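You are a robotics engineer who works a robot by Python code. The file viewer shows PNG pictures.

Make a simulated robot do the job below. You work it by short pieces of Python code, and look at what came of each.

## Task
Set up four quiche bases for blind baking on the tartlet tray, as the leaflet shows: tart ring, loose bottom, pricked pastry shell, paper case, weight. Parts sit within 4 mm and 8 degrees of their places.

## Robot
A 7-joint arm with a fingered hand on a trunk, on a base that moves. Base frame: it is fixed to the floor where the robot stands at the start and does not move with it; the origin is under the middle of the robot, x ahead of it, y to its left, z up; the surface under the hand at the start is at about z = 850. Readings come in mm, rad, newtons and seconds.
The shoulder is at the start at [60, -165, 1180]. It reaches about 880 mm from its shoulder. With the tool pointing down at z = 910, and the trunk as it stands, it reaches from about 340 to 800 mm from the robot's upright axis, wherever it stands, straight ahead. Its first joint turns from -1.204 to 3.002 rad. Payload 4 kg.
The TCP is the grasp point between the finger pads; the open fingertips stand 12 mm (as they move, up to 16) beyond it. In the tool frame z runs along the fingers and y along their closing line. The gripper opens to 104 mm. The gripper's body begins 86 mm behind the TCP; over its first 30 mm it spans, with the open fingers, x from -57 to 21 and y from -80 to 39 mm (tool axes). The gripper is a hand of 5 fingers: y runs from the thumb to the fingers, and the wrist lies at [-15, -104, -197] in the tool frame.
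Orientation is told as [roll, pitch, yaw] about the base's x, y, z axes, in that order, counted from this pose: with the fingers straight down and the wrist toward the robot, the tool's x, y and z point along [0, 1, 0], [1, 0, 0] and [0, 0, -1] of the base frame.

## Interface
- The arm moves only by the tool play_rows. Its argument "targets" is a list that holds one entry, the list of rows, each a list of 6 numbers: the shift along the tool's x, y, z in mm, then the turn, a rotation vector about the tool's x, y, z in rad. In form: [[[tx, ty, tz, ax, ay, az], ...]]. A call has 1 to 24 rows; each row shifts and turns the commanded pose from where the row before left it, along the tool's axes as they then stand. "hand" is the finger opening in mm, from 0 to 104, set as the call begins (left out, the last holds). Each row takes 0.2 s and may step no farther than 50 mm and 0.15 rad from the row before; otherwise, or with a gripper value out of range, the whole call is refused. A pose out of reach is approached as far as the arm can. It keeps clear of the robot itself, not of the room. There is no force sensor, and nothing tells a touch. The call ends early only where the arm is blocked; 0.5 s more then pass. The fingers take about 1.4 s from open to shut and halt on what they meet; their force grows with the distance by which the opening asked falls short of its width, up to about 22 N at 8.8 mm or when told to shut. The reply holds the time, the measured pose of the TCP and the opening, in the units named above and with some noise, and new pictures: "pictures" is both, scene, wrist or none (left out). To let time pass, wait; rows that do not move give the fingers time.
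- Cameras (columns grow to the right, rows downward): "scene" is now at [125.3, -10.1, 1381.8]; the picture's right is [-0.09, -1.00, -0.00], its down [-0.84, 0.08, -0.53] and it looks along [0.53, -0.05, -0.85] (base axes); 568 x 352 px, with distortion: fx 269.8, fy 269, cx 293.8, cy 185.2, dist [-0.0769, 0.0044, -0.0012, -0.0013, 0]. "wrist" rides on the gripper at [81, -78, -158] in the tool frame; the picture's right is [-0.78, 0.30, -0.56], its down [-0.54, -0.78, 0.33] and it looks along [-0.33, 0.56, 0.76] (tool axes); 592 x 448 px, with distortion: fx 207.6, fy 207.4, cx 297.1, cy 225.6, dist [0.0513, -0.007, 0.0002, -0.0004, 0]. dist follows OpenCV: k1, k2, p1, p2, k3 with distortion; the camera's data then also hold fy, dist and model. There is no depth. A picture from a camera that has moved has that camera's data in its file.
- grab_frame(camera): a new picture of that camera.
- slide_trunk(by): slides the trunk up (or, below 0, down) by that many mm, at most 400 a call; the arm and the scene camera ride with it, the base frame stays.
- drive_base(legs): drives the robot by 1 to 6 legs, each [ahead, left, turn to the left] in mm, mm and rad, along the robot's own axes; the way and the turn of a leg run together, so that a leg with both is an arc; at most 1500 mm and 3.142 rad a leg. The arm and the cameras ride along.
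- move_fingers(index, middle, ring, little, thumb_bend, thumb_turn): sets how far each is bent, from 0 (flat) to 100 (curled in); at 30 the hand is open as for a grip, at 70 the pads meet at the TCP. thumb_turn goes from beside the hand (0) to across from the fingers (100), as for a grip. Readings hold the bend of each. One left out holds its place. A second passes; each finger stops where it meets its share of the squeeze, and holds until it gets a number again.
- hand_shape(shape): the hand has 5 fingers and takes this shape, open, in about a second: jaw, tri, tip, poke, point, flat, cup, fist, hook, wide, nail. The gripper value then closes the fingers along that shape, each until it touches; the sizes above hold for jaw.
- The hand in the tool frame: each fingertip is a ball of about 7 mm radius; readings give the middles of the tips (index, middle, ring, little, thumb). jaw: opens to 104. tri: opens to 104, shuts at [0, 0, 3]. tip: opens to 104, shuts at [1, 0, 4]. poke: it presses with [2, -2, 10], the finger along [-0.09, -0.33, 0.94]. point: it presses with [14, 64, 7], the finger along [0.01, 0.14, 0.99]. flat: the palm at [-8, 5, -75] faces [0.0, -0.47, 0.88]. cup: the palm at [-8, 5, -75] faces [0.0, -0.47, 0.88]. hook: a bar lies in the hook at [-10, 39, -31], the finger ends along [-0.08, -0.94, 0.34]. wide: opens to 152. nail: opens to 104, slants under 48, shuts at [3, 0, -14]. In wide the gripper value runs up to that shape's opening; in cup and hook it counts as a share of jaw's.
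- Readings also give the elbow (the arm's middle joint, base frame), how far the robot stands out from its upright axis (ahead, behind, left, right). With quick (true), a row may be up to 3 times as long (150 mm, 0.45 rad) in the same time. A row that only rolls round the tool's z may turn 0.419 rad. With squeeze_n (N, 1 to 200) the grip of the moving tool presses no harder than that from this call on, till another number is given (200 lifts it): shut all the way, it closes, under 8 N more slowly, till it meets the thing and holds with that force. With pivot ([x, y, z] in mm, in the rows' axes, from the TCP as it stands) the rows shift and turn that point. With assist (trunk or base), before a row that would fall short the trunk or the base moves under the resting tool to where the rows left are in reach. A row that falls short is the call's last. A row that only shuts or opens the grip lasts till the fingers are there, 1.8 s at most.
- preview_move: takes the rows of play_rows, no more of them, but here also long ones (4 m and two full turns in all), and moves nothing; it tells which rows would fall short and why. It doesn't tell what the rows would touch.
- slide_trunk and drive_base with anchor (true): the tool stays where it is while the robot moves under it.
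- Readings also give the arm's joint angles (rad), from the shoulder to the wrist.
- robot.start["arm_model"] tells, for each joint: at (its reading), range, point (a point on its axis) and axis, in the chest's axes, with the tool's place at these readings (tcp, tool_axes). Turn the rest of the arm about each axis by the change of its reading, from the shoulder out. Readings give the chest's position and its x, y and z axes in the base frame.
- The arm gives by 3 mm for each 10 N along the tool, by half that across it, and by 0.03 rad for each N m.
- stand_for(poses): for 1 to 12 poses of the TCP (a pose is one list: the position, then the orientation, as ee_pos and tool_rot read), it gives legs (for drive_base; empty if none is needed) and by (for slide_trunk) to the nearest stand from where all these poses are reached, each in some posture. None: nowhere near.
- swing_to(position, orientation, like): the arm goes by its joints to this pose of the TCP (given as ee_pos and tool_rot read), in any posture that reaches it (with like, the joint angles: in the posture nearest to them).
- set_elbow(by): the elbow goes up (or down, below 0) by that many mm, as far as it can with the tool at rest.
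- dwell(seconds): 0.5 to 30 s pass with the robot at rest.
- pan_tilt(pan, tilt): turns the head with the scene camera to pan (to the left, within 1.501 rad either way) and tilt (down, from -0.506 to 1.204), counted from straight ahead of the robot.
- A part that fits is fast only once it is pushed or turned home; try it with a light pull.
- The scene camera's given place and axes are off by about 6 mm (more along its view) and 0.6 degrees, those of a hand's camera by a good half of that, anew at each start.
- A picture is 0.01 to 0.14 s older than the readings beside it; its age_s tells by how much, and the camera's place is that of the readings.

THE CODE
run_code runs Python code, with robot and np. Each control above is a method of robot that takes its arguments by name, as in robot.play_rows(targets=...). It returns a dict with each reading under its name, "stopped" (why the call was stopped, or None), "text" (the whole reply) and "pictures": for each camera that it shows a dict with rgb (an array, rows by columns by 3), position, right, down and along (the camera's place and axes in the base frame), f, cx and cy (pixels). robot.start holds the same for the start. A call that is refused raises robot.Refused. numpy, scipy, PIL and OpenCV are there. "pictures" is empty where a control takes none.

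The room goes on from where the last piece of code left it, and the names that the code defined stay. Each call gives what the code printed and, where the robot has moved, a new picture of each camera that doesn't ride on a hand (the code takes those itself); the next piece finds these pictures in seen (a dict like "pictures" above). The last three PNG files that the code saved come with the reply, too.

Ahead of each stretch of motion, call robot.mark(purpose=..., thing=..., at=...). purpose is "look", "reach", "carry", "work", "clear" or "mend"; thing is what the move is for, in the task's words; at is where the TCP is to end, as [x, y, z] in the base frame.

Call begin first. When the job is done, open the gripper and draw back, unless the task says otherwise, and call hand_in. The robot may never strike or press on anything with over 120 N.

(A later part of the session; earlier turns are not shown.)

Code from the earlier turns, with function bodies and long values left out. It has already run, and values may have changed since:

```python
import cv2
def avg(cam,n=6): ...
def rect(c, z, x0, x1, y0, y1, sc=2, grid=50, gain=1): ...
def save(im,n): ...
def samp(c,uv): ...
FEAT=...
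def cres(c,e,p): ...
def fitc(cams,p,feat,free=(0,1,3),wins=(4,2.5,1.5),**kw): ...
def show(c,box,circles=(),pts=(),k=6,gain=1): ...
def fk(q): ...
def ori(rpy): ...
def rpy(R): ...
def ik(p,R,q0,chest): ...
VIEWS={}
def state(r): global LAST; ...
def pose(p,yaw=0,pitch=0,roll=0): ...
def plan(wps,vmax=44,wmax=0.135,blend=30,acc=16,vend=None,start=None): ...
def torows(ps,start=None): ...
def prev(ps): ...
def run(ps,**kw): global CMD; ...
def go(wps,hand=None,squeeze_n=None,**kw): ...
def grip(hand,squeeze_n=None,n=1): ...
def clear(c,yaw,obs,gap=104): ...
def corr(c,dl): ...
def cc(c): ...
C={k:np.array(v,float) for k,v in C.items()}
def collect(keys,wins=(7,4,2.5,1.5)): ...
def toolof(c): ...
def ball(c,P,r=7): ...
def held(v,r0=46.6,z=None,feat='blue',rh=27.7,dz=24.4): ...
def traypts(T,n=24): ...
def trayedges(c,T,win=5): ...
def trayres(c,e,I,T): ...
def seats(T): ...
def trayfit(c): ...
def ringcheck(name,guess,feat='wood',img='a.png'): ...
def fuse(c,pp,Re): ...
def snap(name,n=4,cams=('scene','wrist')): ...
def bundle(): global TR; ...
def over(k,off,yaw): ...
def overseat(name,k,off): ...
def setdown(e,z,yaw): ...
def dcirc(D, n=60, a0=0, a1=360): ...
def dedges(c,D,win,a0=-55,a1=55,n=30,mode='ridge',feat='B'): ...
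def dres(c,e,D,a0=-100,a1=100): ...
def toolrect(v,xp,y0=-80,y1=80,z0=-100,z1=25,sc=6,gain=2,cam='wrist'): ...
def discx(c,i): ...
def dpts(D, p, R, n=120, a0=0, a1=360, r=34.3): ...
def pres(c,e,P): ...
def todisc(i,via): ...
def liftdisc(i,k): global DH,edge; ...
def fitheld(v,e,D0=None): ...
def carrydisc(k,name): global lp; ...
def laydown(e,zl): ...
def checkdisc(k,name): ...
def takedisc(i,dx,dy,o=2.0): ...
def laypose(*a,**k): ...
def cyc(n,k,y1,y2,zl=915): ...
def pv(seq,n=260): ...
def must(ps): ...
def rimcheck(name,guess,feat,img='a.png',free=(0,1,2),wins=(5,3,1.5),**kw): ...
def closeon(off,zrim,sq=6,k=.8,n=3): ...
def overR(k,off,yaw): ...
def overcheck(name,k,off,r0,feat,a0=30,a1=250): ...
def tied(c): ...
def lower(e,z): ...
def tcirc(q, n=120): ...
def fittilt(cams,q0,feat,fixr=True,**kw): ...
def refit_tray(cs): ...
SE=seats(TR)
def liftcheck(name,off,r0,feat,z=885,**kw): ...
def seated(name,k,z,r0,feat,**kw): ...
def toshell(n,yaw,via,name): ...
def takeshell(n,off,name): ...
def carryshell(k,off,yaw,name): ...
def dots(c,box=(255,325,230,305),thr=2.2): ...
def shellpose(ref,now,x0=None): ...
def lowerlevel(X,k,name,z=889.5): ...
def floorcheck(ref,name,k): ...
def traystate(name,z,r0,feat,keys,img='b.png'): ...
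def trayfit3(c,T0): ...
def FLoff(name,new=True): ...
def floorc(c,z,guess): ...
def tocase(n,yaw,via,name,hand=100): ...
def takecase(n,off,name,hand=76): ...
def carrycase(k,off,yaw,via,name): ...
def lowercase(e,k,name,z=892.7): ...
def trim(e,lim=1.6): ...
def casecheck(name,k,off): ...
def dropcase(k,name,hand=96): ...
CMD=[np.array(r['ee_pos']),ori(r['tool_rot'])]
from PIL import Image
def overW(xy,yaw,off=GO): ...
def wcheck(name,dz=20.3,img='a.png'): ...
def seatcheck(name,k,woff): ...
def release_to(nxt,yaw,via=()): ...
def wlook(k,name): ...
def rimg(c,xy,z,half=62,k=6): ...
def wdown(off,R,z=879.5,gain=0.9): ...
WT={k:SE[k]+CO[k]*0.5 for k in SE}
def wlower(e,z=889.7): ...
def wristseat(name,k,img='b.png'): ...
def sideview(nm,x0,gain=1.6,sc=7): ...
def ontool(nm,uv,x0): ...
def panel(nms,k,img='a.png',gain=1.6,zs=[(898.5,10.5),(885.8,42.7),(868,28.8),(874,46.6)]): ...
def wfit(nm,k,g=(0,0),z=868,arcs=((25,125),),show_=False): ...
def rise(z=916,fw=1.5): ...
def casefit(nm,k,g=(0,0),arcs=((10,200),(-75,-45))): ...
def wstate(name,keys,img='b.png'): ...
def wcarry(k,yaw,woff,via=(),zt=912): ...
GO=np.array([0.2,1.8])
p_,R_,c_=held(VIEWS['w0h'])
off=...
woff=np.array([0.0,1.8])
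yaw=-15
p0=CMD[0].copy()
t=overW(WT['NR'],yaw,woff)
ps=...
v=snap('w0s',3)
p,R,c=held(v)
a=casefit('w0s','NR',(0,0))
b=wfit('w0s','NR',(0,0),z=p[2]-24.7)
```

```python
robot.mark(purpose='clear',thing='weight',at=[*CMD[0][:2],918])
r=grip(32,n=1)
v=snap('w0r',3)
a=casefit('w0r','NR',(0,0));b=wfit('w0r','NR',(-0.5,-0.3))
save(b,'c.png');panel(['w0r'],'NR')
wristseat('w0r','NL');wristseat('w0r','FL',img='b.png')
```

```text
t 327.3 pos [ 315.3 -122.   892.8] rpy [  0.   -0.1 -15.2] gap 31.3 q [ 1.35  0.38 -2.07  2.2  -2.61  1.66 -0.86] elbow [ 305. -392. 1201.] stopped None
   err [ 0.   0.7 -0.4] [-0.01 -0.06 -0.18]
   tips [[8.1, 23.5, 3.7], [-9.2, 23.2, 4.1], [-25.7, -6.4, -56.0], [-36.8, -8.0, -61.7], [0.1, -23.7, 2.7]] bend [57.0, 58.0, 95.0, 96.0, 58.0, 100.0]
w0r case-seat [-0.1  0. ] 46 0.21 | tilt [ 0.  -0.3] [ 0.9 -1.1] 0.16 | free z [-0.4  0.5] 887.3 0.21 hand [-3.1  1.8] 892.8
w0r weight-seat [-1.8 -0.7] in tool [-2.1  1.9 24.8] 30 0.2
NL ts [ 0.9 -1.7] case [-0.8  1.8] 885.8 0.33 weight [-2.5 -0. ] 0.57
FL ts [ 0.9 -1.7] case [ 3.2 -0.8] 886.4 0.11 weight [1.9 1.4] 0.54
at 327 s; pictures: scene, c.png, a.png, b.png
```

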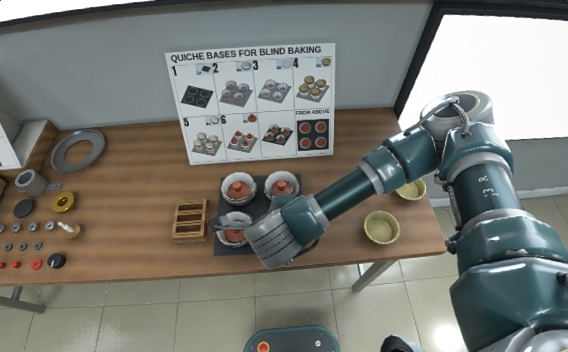

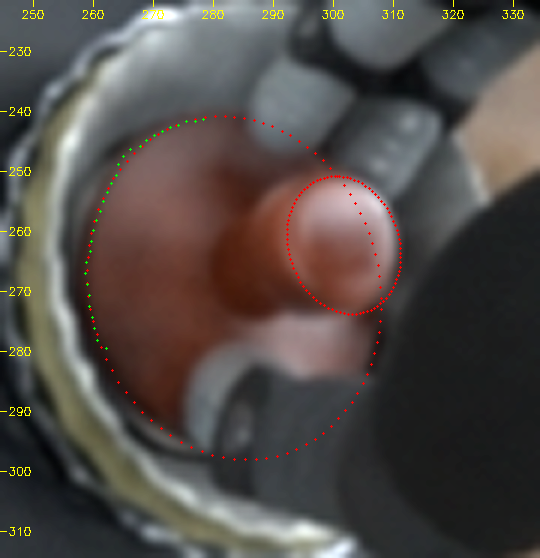

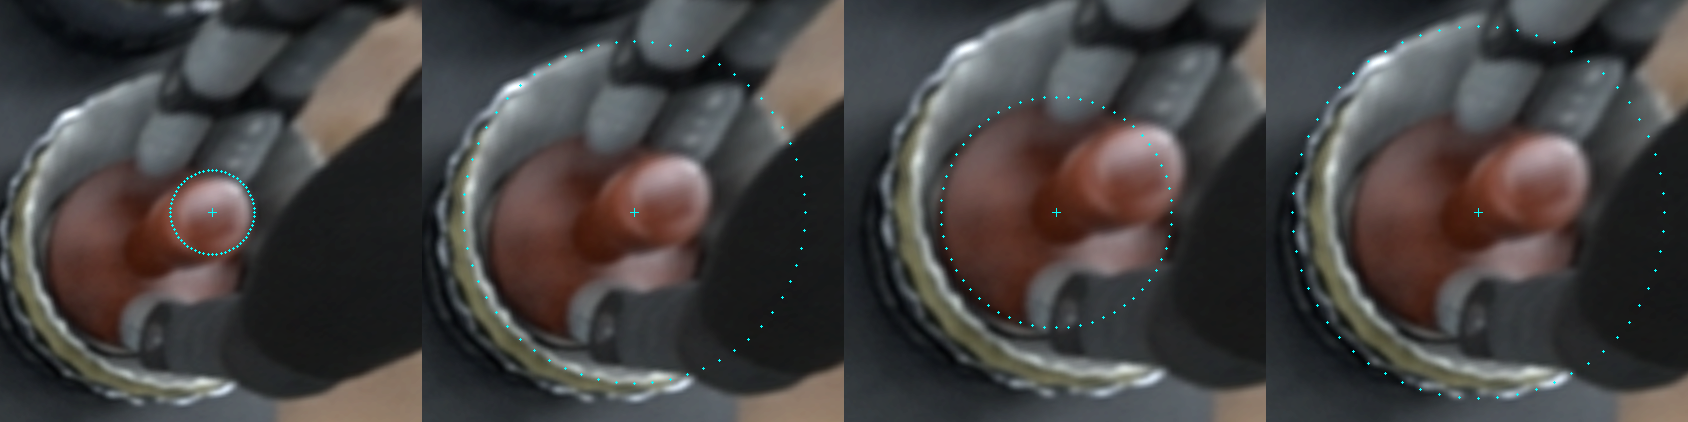

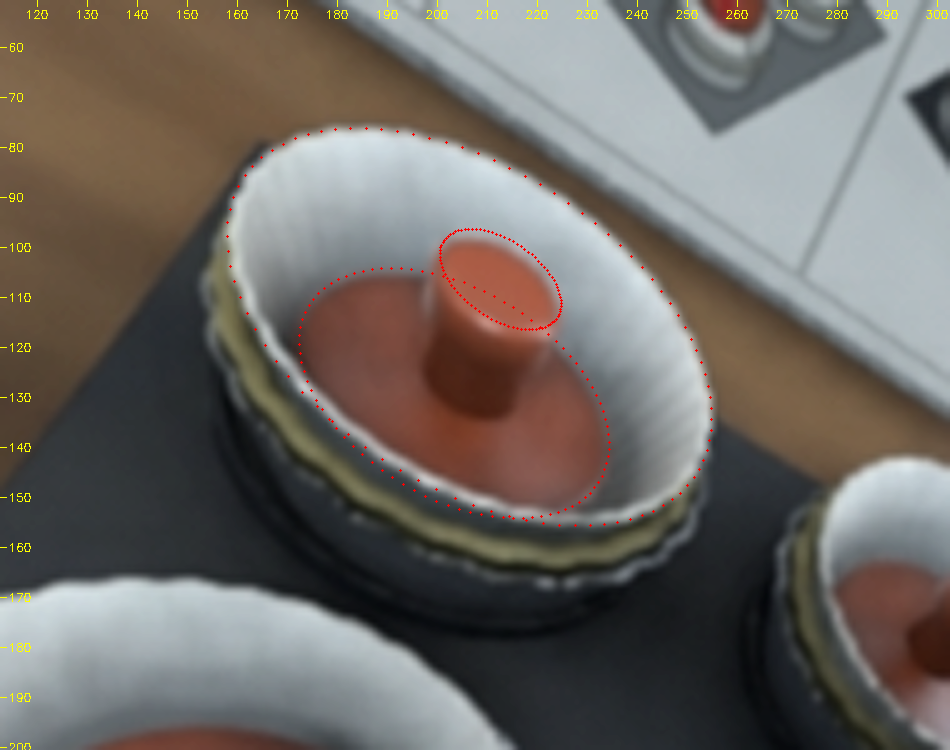

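```python
import copy
def shifted(c):
    ts,n=trayfit(c);c2=dict(c);c2['position']=np.array(c['position'],float)-np.r_[ts,0];return c2,ts,n
print(list(held(VIEWS['w0r'])[2].keys()))
for nm in ['w2s','flh','flg','flm','flr','w1o','w1s','nlm','nlr','w0o','w0s','w0r']:
    c_=held(VIEWS[nm])[2];ts,n=trayfit(c_);s=SE['FL']+ts
    g={'w2s':(3.9,-2.7),'flh':(3.6,-3.7),'flg':(4.5,-4)}.get(nm,(2,-1))
    out=''
    for z in (885.8,886.8):
        q,E,m=fitc([c_],[*(s+g),z,42.7],'B',free=(0,1),wins=(2.5,1.5));out+=f' z{z}: {(q[:2]-s).round(1)} m{m:.2f} n{len(E[0])}'
    q,E,m=fitc([c_],[*(s+g),886,42.7],'B',free=(0,1,2),wins=(2.5,1.5))
    print(nm,'cam',np.round(c_['position']),'ts',ts.round(1),n,out,'free',(q[:2]-s).round(1),q[2].round(1),m.round(2))
```

```text
['position', 'right', 'down', 'along', 'f', 'cx', 'cy', 'fy', 'dist', 'model', 'age_s', 'rgb', 'cam']
w2s cam [ 372.  -28. 1049.] ts [-0.1 -1.5] [9, 11, 0, 7]  z885.8: [ 3.8 -2.8] m0.21 n71 z886.8: [ 3.5 -3. ] m0.46 n72 free [ 3.9 -2.8] 885.7 0.2
flh cam [ 380.   84. 1072.] ts [ 0.4 -0.7] [7, 20, 0, 4]  z885.8: [ 3.6 -3.7] m0.17 n61 z886.8: [ 3.4 -3.4] m0.24 n60 free [ 3.6 -3.7] 885.9 0.18
flg cam [ 379.   82. 1048.] ts [ 0.6 -1.3] [8, 19, 0, 3]  z885.8: [ 4.5 -4.1] m0.26 n56 z886.8: [ 4.3 -3.8] m0.29 n60 free [ 4.1 -3.5] 887.6 0.27
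flm cam [ 376.   86. 1048.] ts [ 1.3 -1.1] [8, 20, 0, 2]  z885.8: [ 2.  -1.4] m0.21 n56 z886.8: [ 1.7 -1.1] m0.24 n56 free [ 1.7 -1. ] 886.9 0.23
flr cam [ 374.   87. 1049.] ts [ 0.7 -1.2] [8, 20, 0, 2]  z885.8: [ 1.5 -0.8] m0.19 n46 z886.8: [ 1.2 -0.5] m0.23 n48 free [ 1.1 -0.3] 887.5 0.21
w1o cam [ 251.   83. 1071.] ts [ 1.2 -1.2] [3, 24, 24, 2]  z885.8: [ 4.3 -1.4] m0.36 n65 z886.8: [ 3.2 -1. ] m0.28 n65 free [ 1.2 -0.2] 888.7 0.2
w1s cam [ 253.   81. 1048.] ts [ 0.3 -0.1] [3, 24, 24, 2]  z885.8: [ 4.2 -1.6] m0.17 n65 z886.8: [ 2.9 -1.1] m0.17 n64 free [ 2.  -0.8] 887.5 0.13
nlm cam [ 252.   80. 1052.] ts [ 0.5 -0.6] [3, 24, 24, 2]  z885.8: [ 4.3 -1.7] m0.39 n66 z886.8: [ 3.2 -1.3] m0.28 n68 free [ 1.4 -0.7] 888.3 0.19
nlr cam [ 251.   81. 1053.] ts [ 0.5 -1. ] [3, 24, 24, 2]  z885.8: [ 4.5 -1.6] m0.27 n64 z886.8: [ 3.1 -1.1] m0.26 n64 free [ 1.1 -0.4] 888.3 0.19
w0o cam [ 261.  -22. 1075.] ts [ 0.8 -2.2] [5, 24, 24, 3]  z885.8: [ 3.5 -0.7] m0.18 n72 z886.8: [ 2.7 -0.8] m0.10 n72 free [ 2.9 -0.8] 886.5 0.11
w0s cam [ 259.  -23. 1051.] ts [ 0.9 -1.6] [4, 22, 24, 2]  z885.8: [ 3.7 -0.7] m0.19 n72 z886.8: [ 2.8 -0.8] m0.11 n72 free [ 3.1 -0.8] 886.4 0.13
w0r cam [ 260.  -23. 1051.] ts [ 0.9 -1.7] [4, 22, 24, 2]  z885.8: [ 3.8 -0.7] m0.21 n72 z886.8: [ 2.8 -0.8] m0.14 n72 free [ 3.2 -0.8] 886.5 0.13
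at 327 s; pictures: none, as the robot has not moved
```

```python
print(FEAT.keys()); print({k:np.round(C[k],1) for k in C if not k.startswith('w')})
def topview(nm,k,z,rr,sc=5,gain=1.5):
    c_=held(VIEWS[nm])[2];ts,_=trayfit(c_);x,y=SE[k]+ts;h=54;n=2*h*sc-2
    im=rect(c_,z,x-h,x+h,y-h,y+h,sc=sc,grid=0,gain=gain)[:n,:n].copy()
    for r_ in rr:
        for a in np.radians(np.arange(0,360,5)): cv2.circle(im,(int(round(h*sc+r_*sc*np.cos(a))),int(round(h*sc+r_*sc*np.sin(a)))),1,(0,255,255),-1)
    cv2.putText(im,nm+' '+k,(4,14),0,.5,(255,255,0),1)
    return im
rows=[np.hstack([topview(nm,k,z,rr) for nm,k in [('flr','FL'),('w2r2','FR'),('nlr','NL'),('w0r','NR')]]) for z,rr in [(877,[44]),(873,[46.6])]]
save(np.vstack(rows),'a.png')
rows=[np.hstack([topview(nm,k,z,rr) for nm,k in [('w0r','FL'),('nlr','FL'),('w0r','FR'),('w0r','NL')]]) for z,rr in [(877,[44]),(873,[46.6])]]
save(np.vstack(rows),'b.png')
```

```text
dict_keys(['blue', 'lum', 'dark', 'green', 'red', 'G', 'B', 'wood', 'tray', 'yel', 'wt'])
{'hNR': array([296. , 213.4, 847.1,  27.6]), 'hNL': array([301.7, 322.2, 847.1,  27.6]), 'hFR': array([411.2, 213.5, 847.1,  27.6]), 'hFL': array([426.2, 313.6, 847.1,  27.6]), 'rNR': array([296. , 213.4, 871.5,  46.4]), 'rNL': array([301.7, 322.2, 871.5,  46.4]), 'rFR': array([411.2, 213.5, 871.5,  46.4]), 'rFL': array([426.2, 313.6, 871.5,  46.4]), 'c0': array([490.9, 108.4, 877.1,  42.7]), 'c1': array([525.8, 213.3, 877.1,  42.7]), 'c2': array([615.1, 338.8, 877.1,  42.7]), 'c3': array([669.4, 218.2, 877.1,  42.7]), 'pFL': array([ 405.4, -256.5,  872.5,   44.5]), 'pFM': array([ 405.3, -366.4,  872.5,   44.5]), 'pFR': array([ 405.4, -471.1,  872.5,   44.5]), 'pNL': array([ 293.4, -255.7,  872.5,   44.5]), 'pNR': array([ 290.7, -484.4,  872.5,   44.5]), 'sFL': array([429.5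, -18.3, 848.1,  40.6]), 'sFR': array([ 426.5, -130.6,  848.1,   40.6]), 'sNL': array([316.6, -13.9, 848.1,  40.6]), 'sNR': array([ 314.4, -127. ,  848.1,   40.6]), 'pNM': array([ 295.5, -364.4,  872.5,   44.5])}
at 327 s; pictures: none, as the robot has not moved
```

```python
rows=[np.hstack([topview(nm,k,z,rr,sc=4) for nm,k in [('flr','FL'),('w2r2','FR'),('nlr','NL'),('w0r','NR')]]) for z,rr in [(877.5,[44.5]),(873.7,[46.6])]]
save(np.vstack(rows),'d.png')
rows=[np.hstack([topview(nm,k,z,rr,sc=4) for nm,k in [('w0r','FL'),('nlr','FL'),('w0r','FR'),('w0r','NL')]]) for z,rr in [(877.5,[44.5]),(873.7,[46.6])]]
save(np.vstack(rows),'e.png')
```

```text
at 327 s; pictures: d.png, e.png
```

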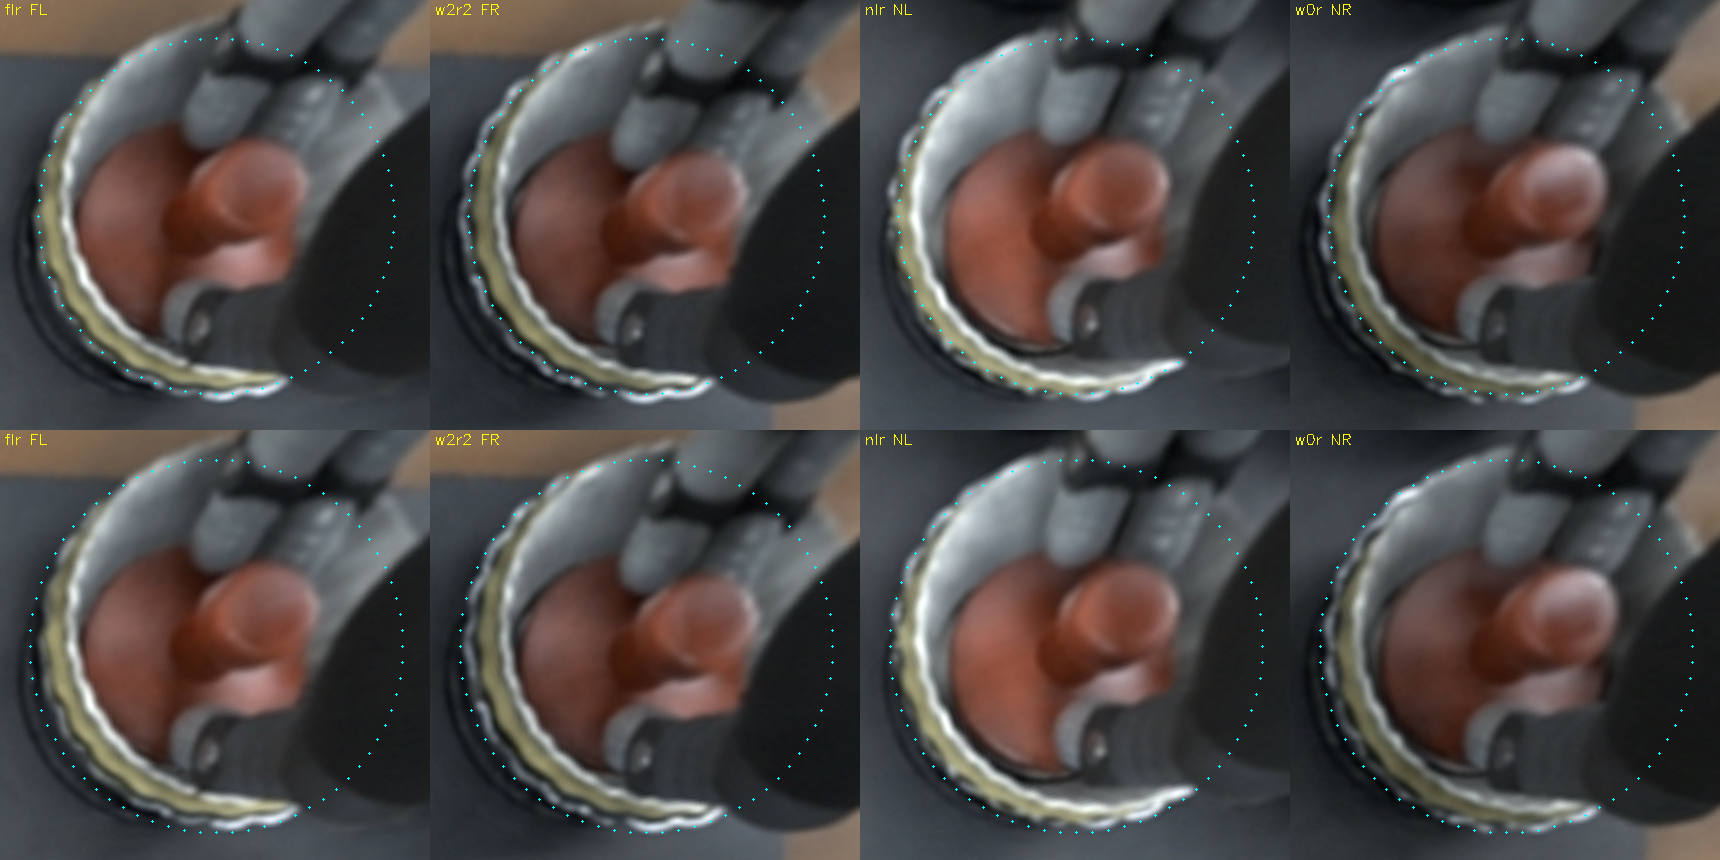

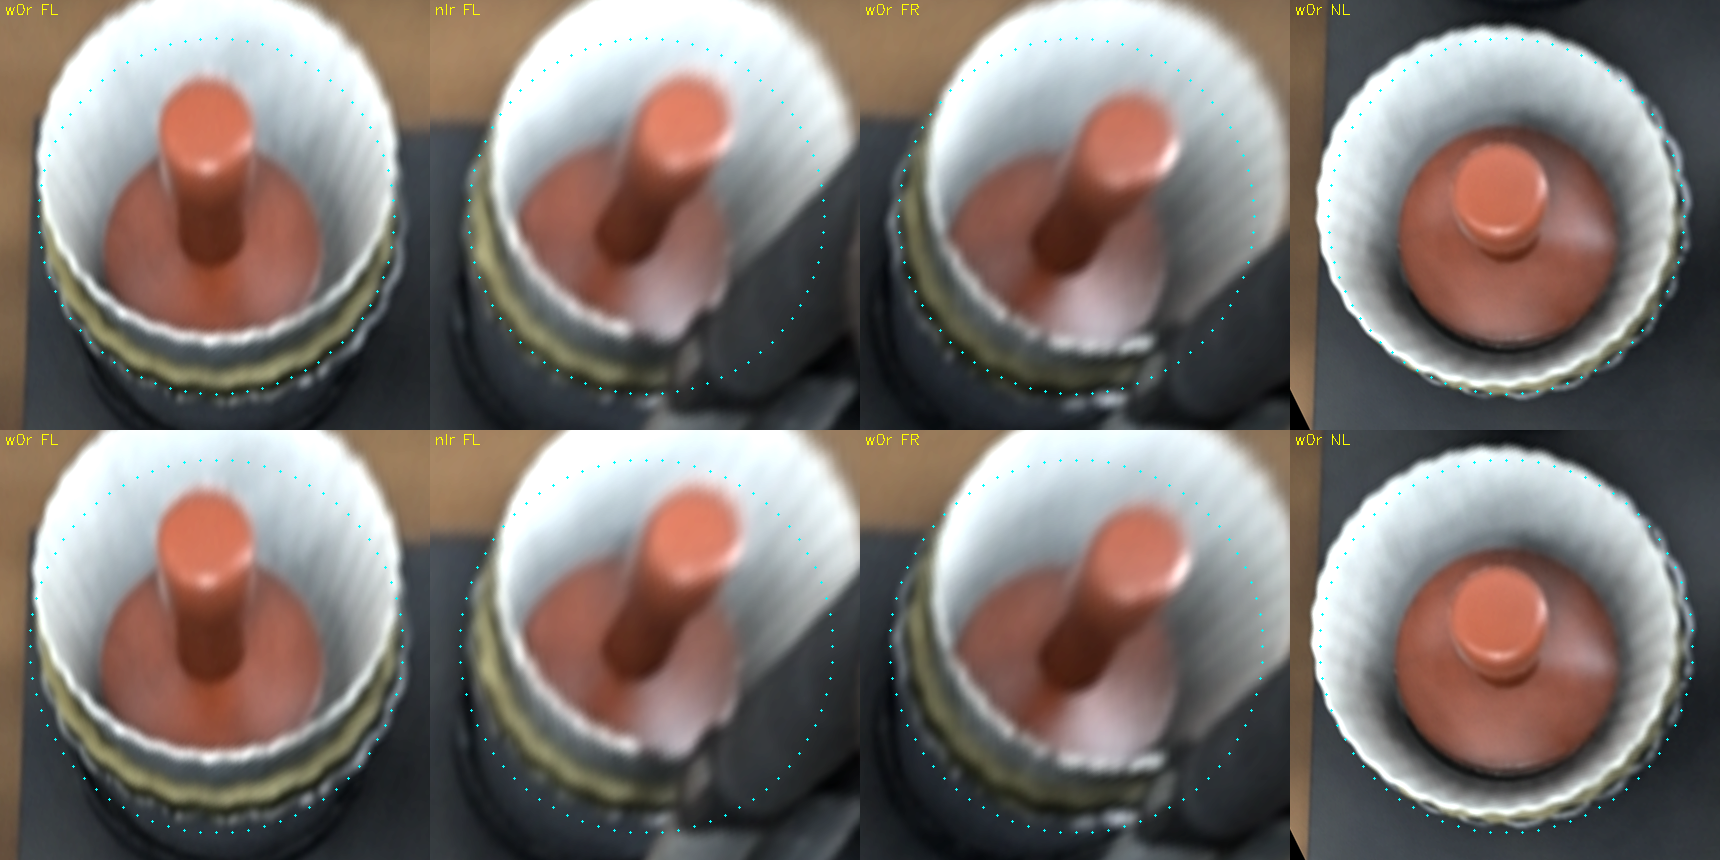

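```python
p0=CMD[0].copy();d=CMD[1][:,1]*0.8-CMD[1][:,0]*1.0
up=[(p0+d+[0,0,4],CMD[1]),(p0+d+[0,0,12],CMD[1]),(p0+d+[0,0,25],CMD[1])]
end=[345,-330,1040]
ps=plan([pose([320,-150,975],-15),pose(end,-15)],vmax=44,acc=16,vend=12,blend=30,start=up[-1])
must(up+ps)
robot.mark(purpose='clear',thing='weight',at=end)
run(up);r=run(ps,hand=90)
v=snap('final',8)
wstate('final',['FL','FR','NL','NR'],'f1.png')
Image.fromarray(np.clip(v['scene']['rgb'],0,255).astype('uint8')).resize((1420,880),Image.LANCZOS).save('f2.png')
```

```text
12 every row is in reach
t 328.3 pos [ 315.7 -126.   916.1] rpy [  0.1  -0.1 -15.2] gap 31.3 q [ 1.39  0.39 -2.04  2.25 -2.56  1.69 -0.88] elbow [ 306. -396. 1215.] stopped None
   err [-0.1 -2.1 -2.1] [ 0.1  -0.09 -0.18]
t 330.6 pos [ 345.7 -331.9 1040.6] rpy [  0.   -0.1 -15.2] gap 91.7 q [ 1.78  1.26 -2.    2.48 -2.37  1.36 -1.54] elbow [ 108. -602. 1302.] stopped None
   err [ 0.7 -1.9  0.6] [-0.01 -0.06 -0.18]
tray [375.676 -67.874  -0.035 848.274 112.945] [13, 22, 24, 22]
FL case [ 3.  -0.7] r43.2 m0.10 n69
FR case [ 0.8 -1.8] r43.4 m0.11 n61
NL case [-1.5  1.6] r43.2 m0.09 n71
NR case [-0.3  0.4] r43.2 m0.16 n69
at 331 s; pictures: scene, f1.png, f2.png
```

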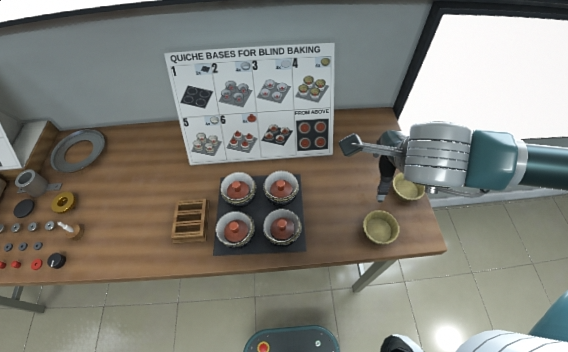

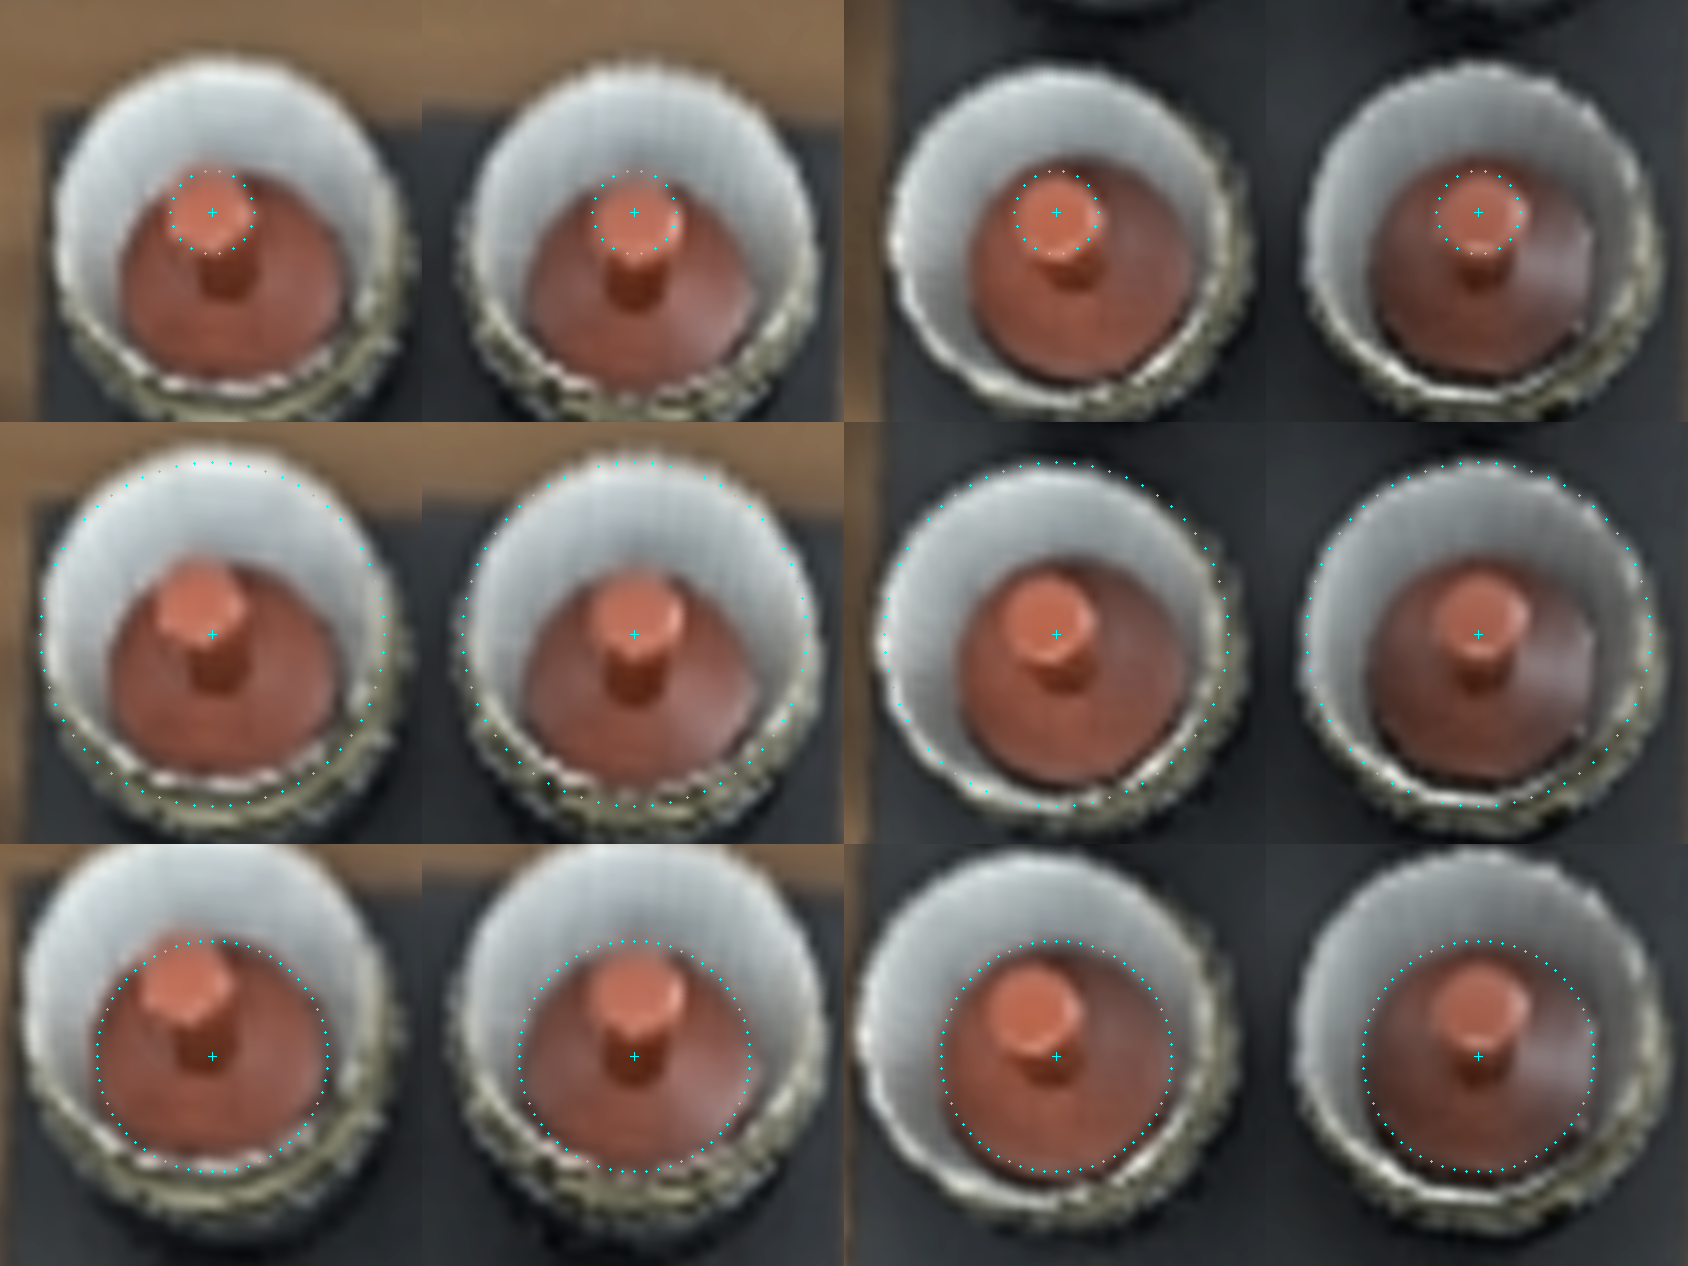

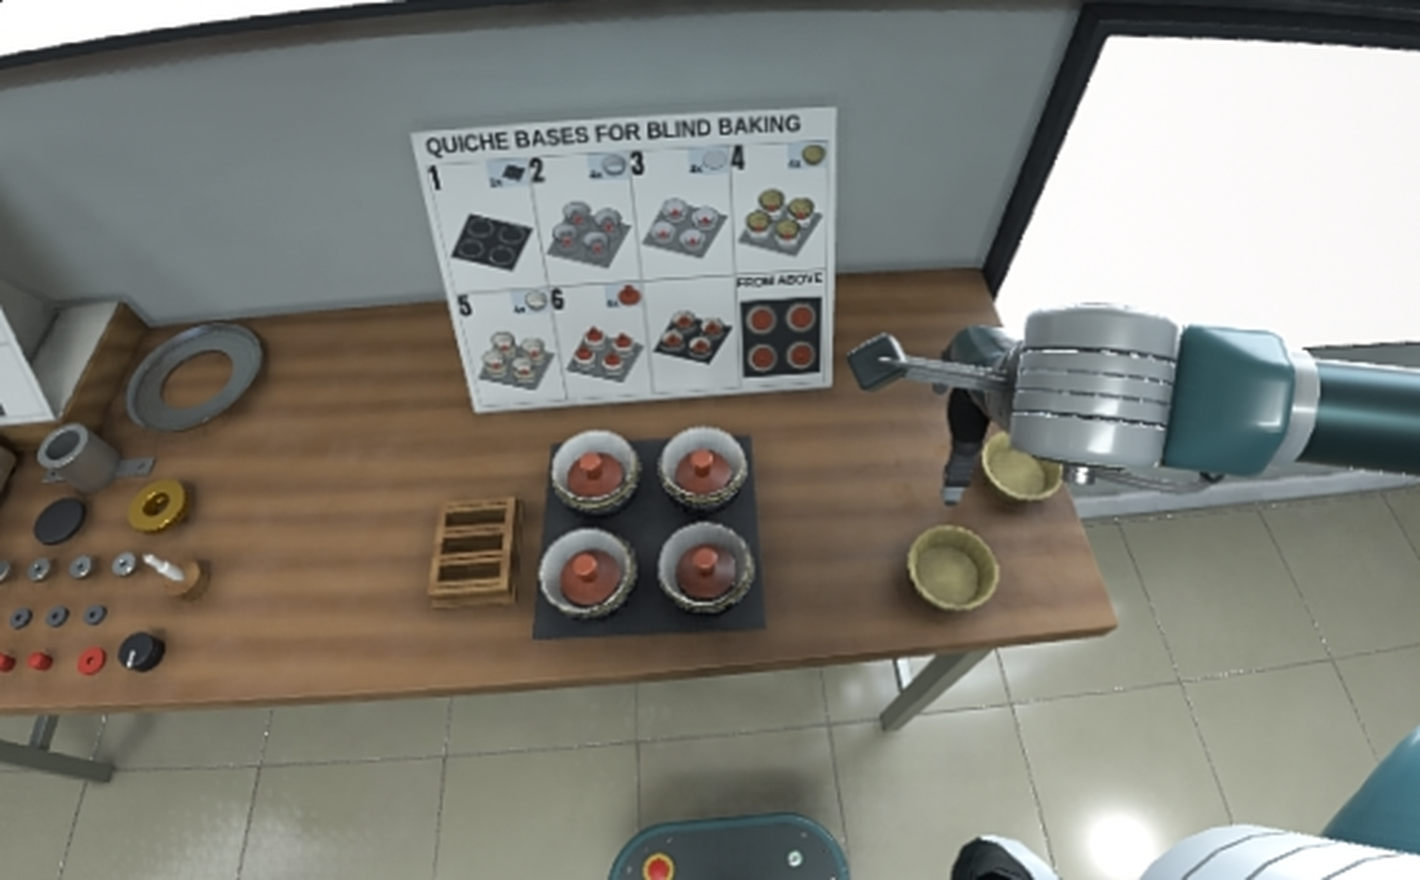

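Request:
hand_in()

```text
Handed in.
```

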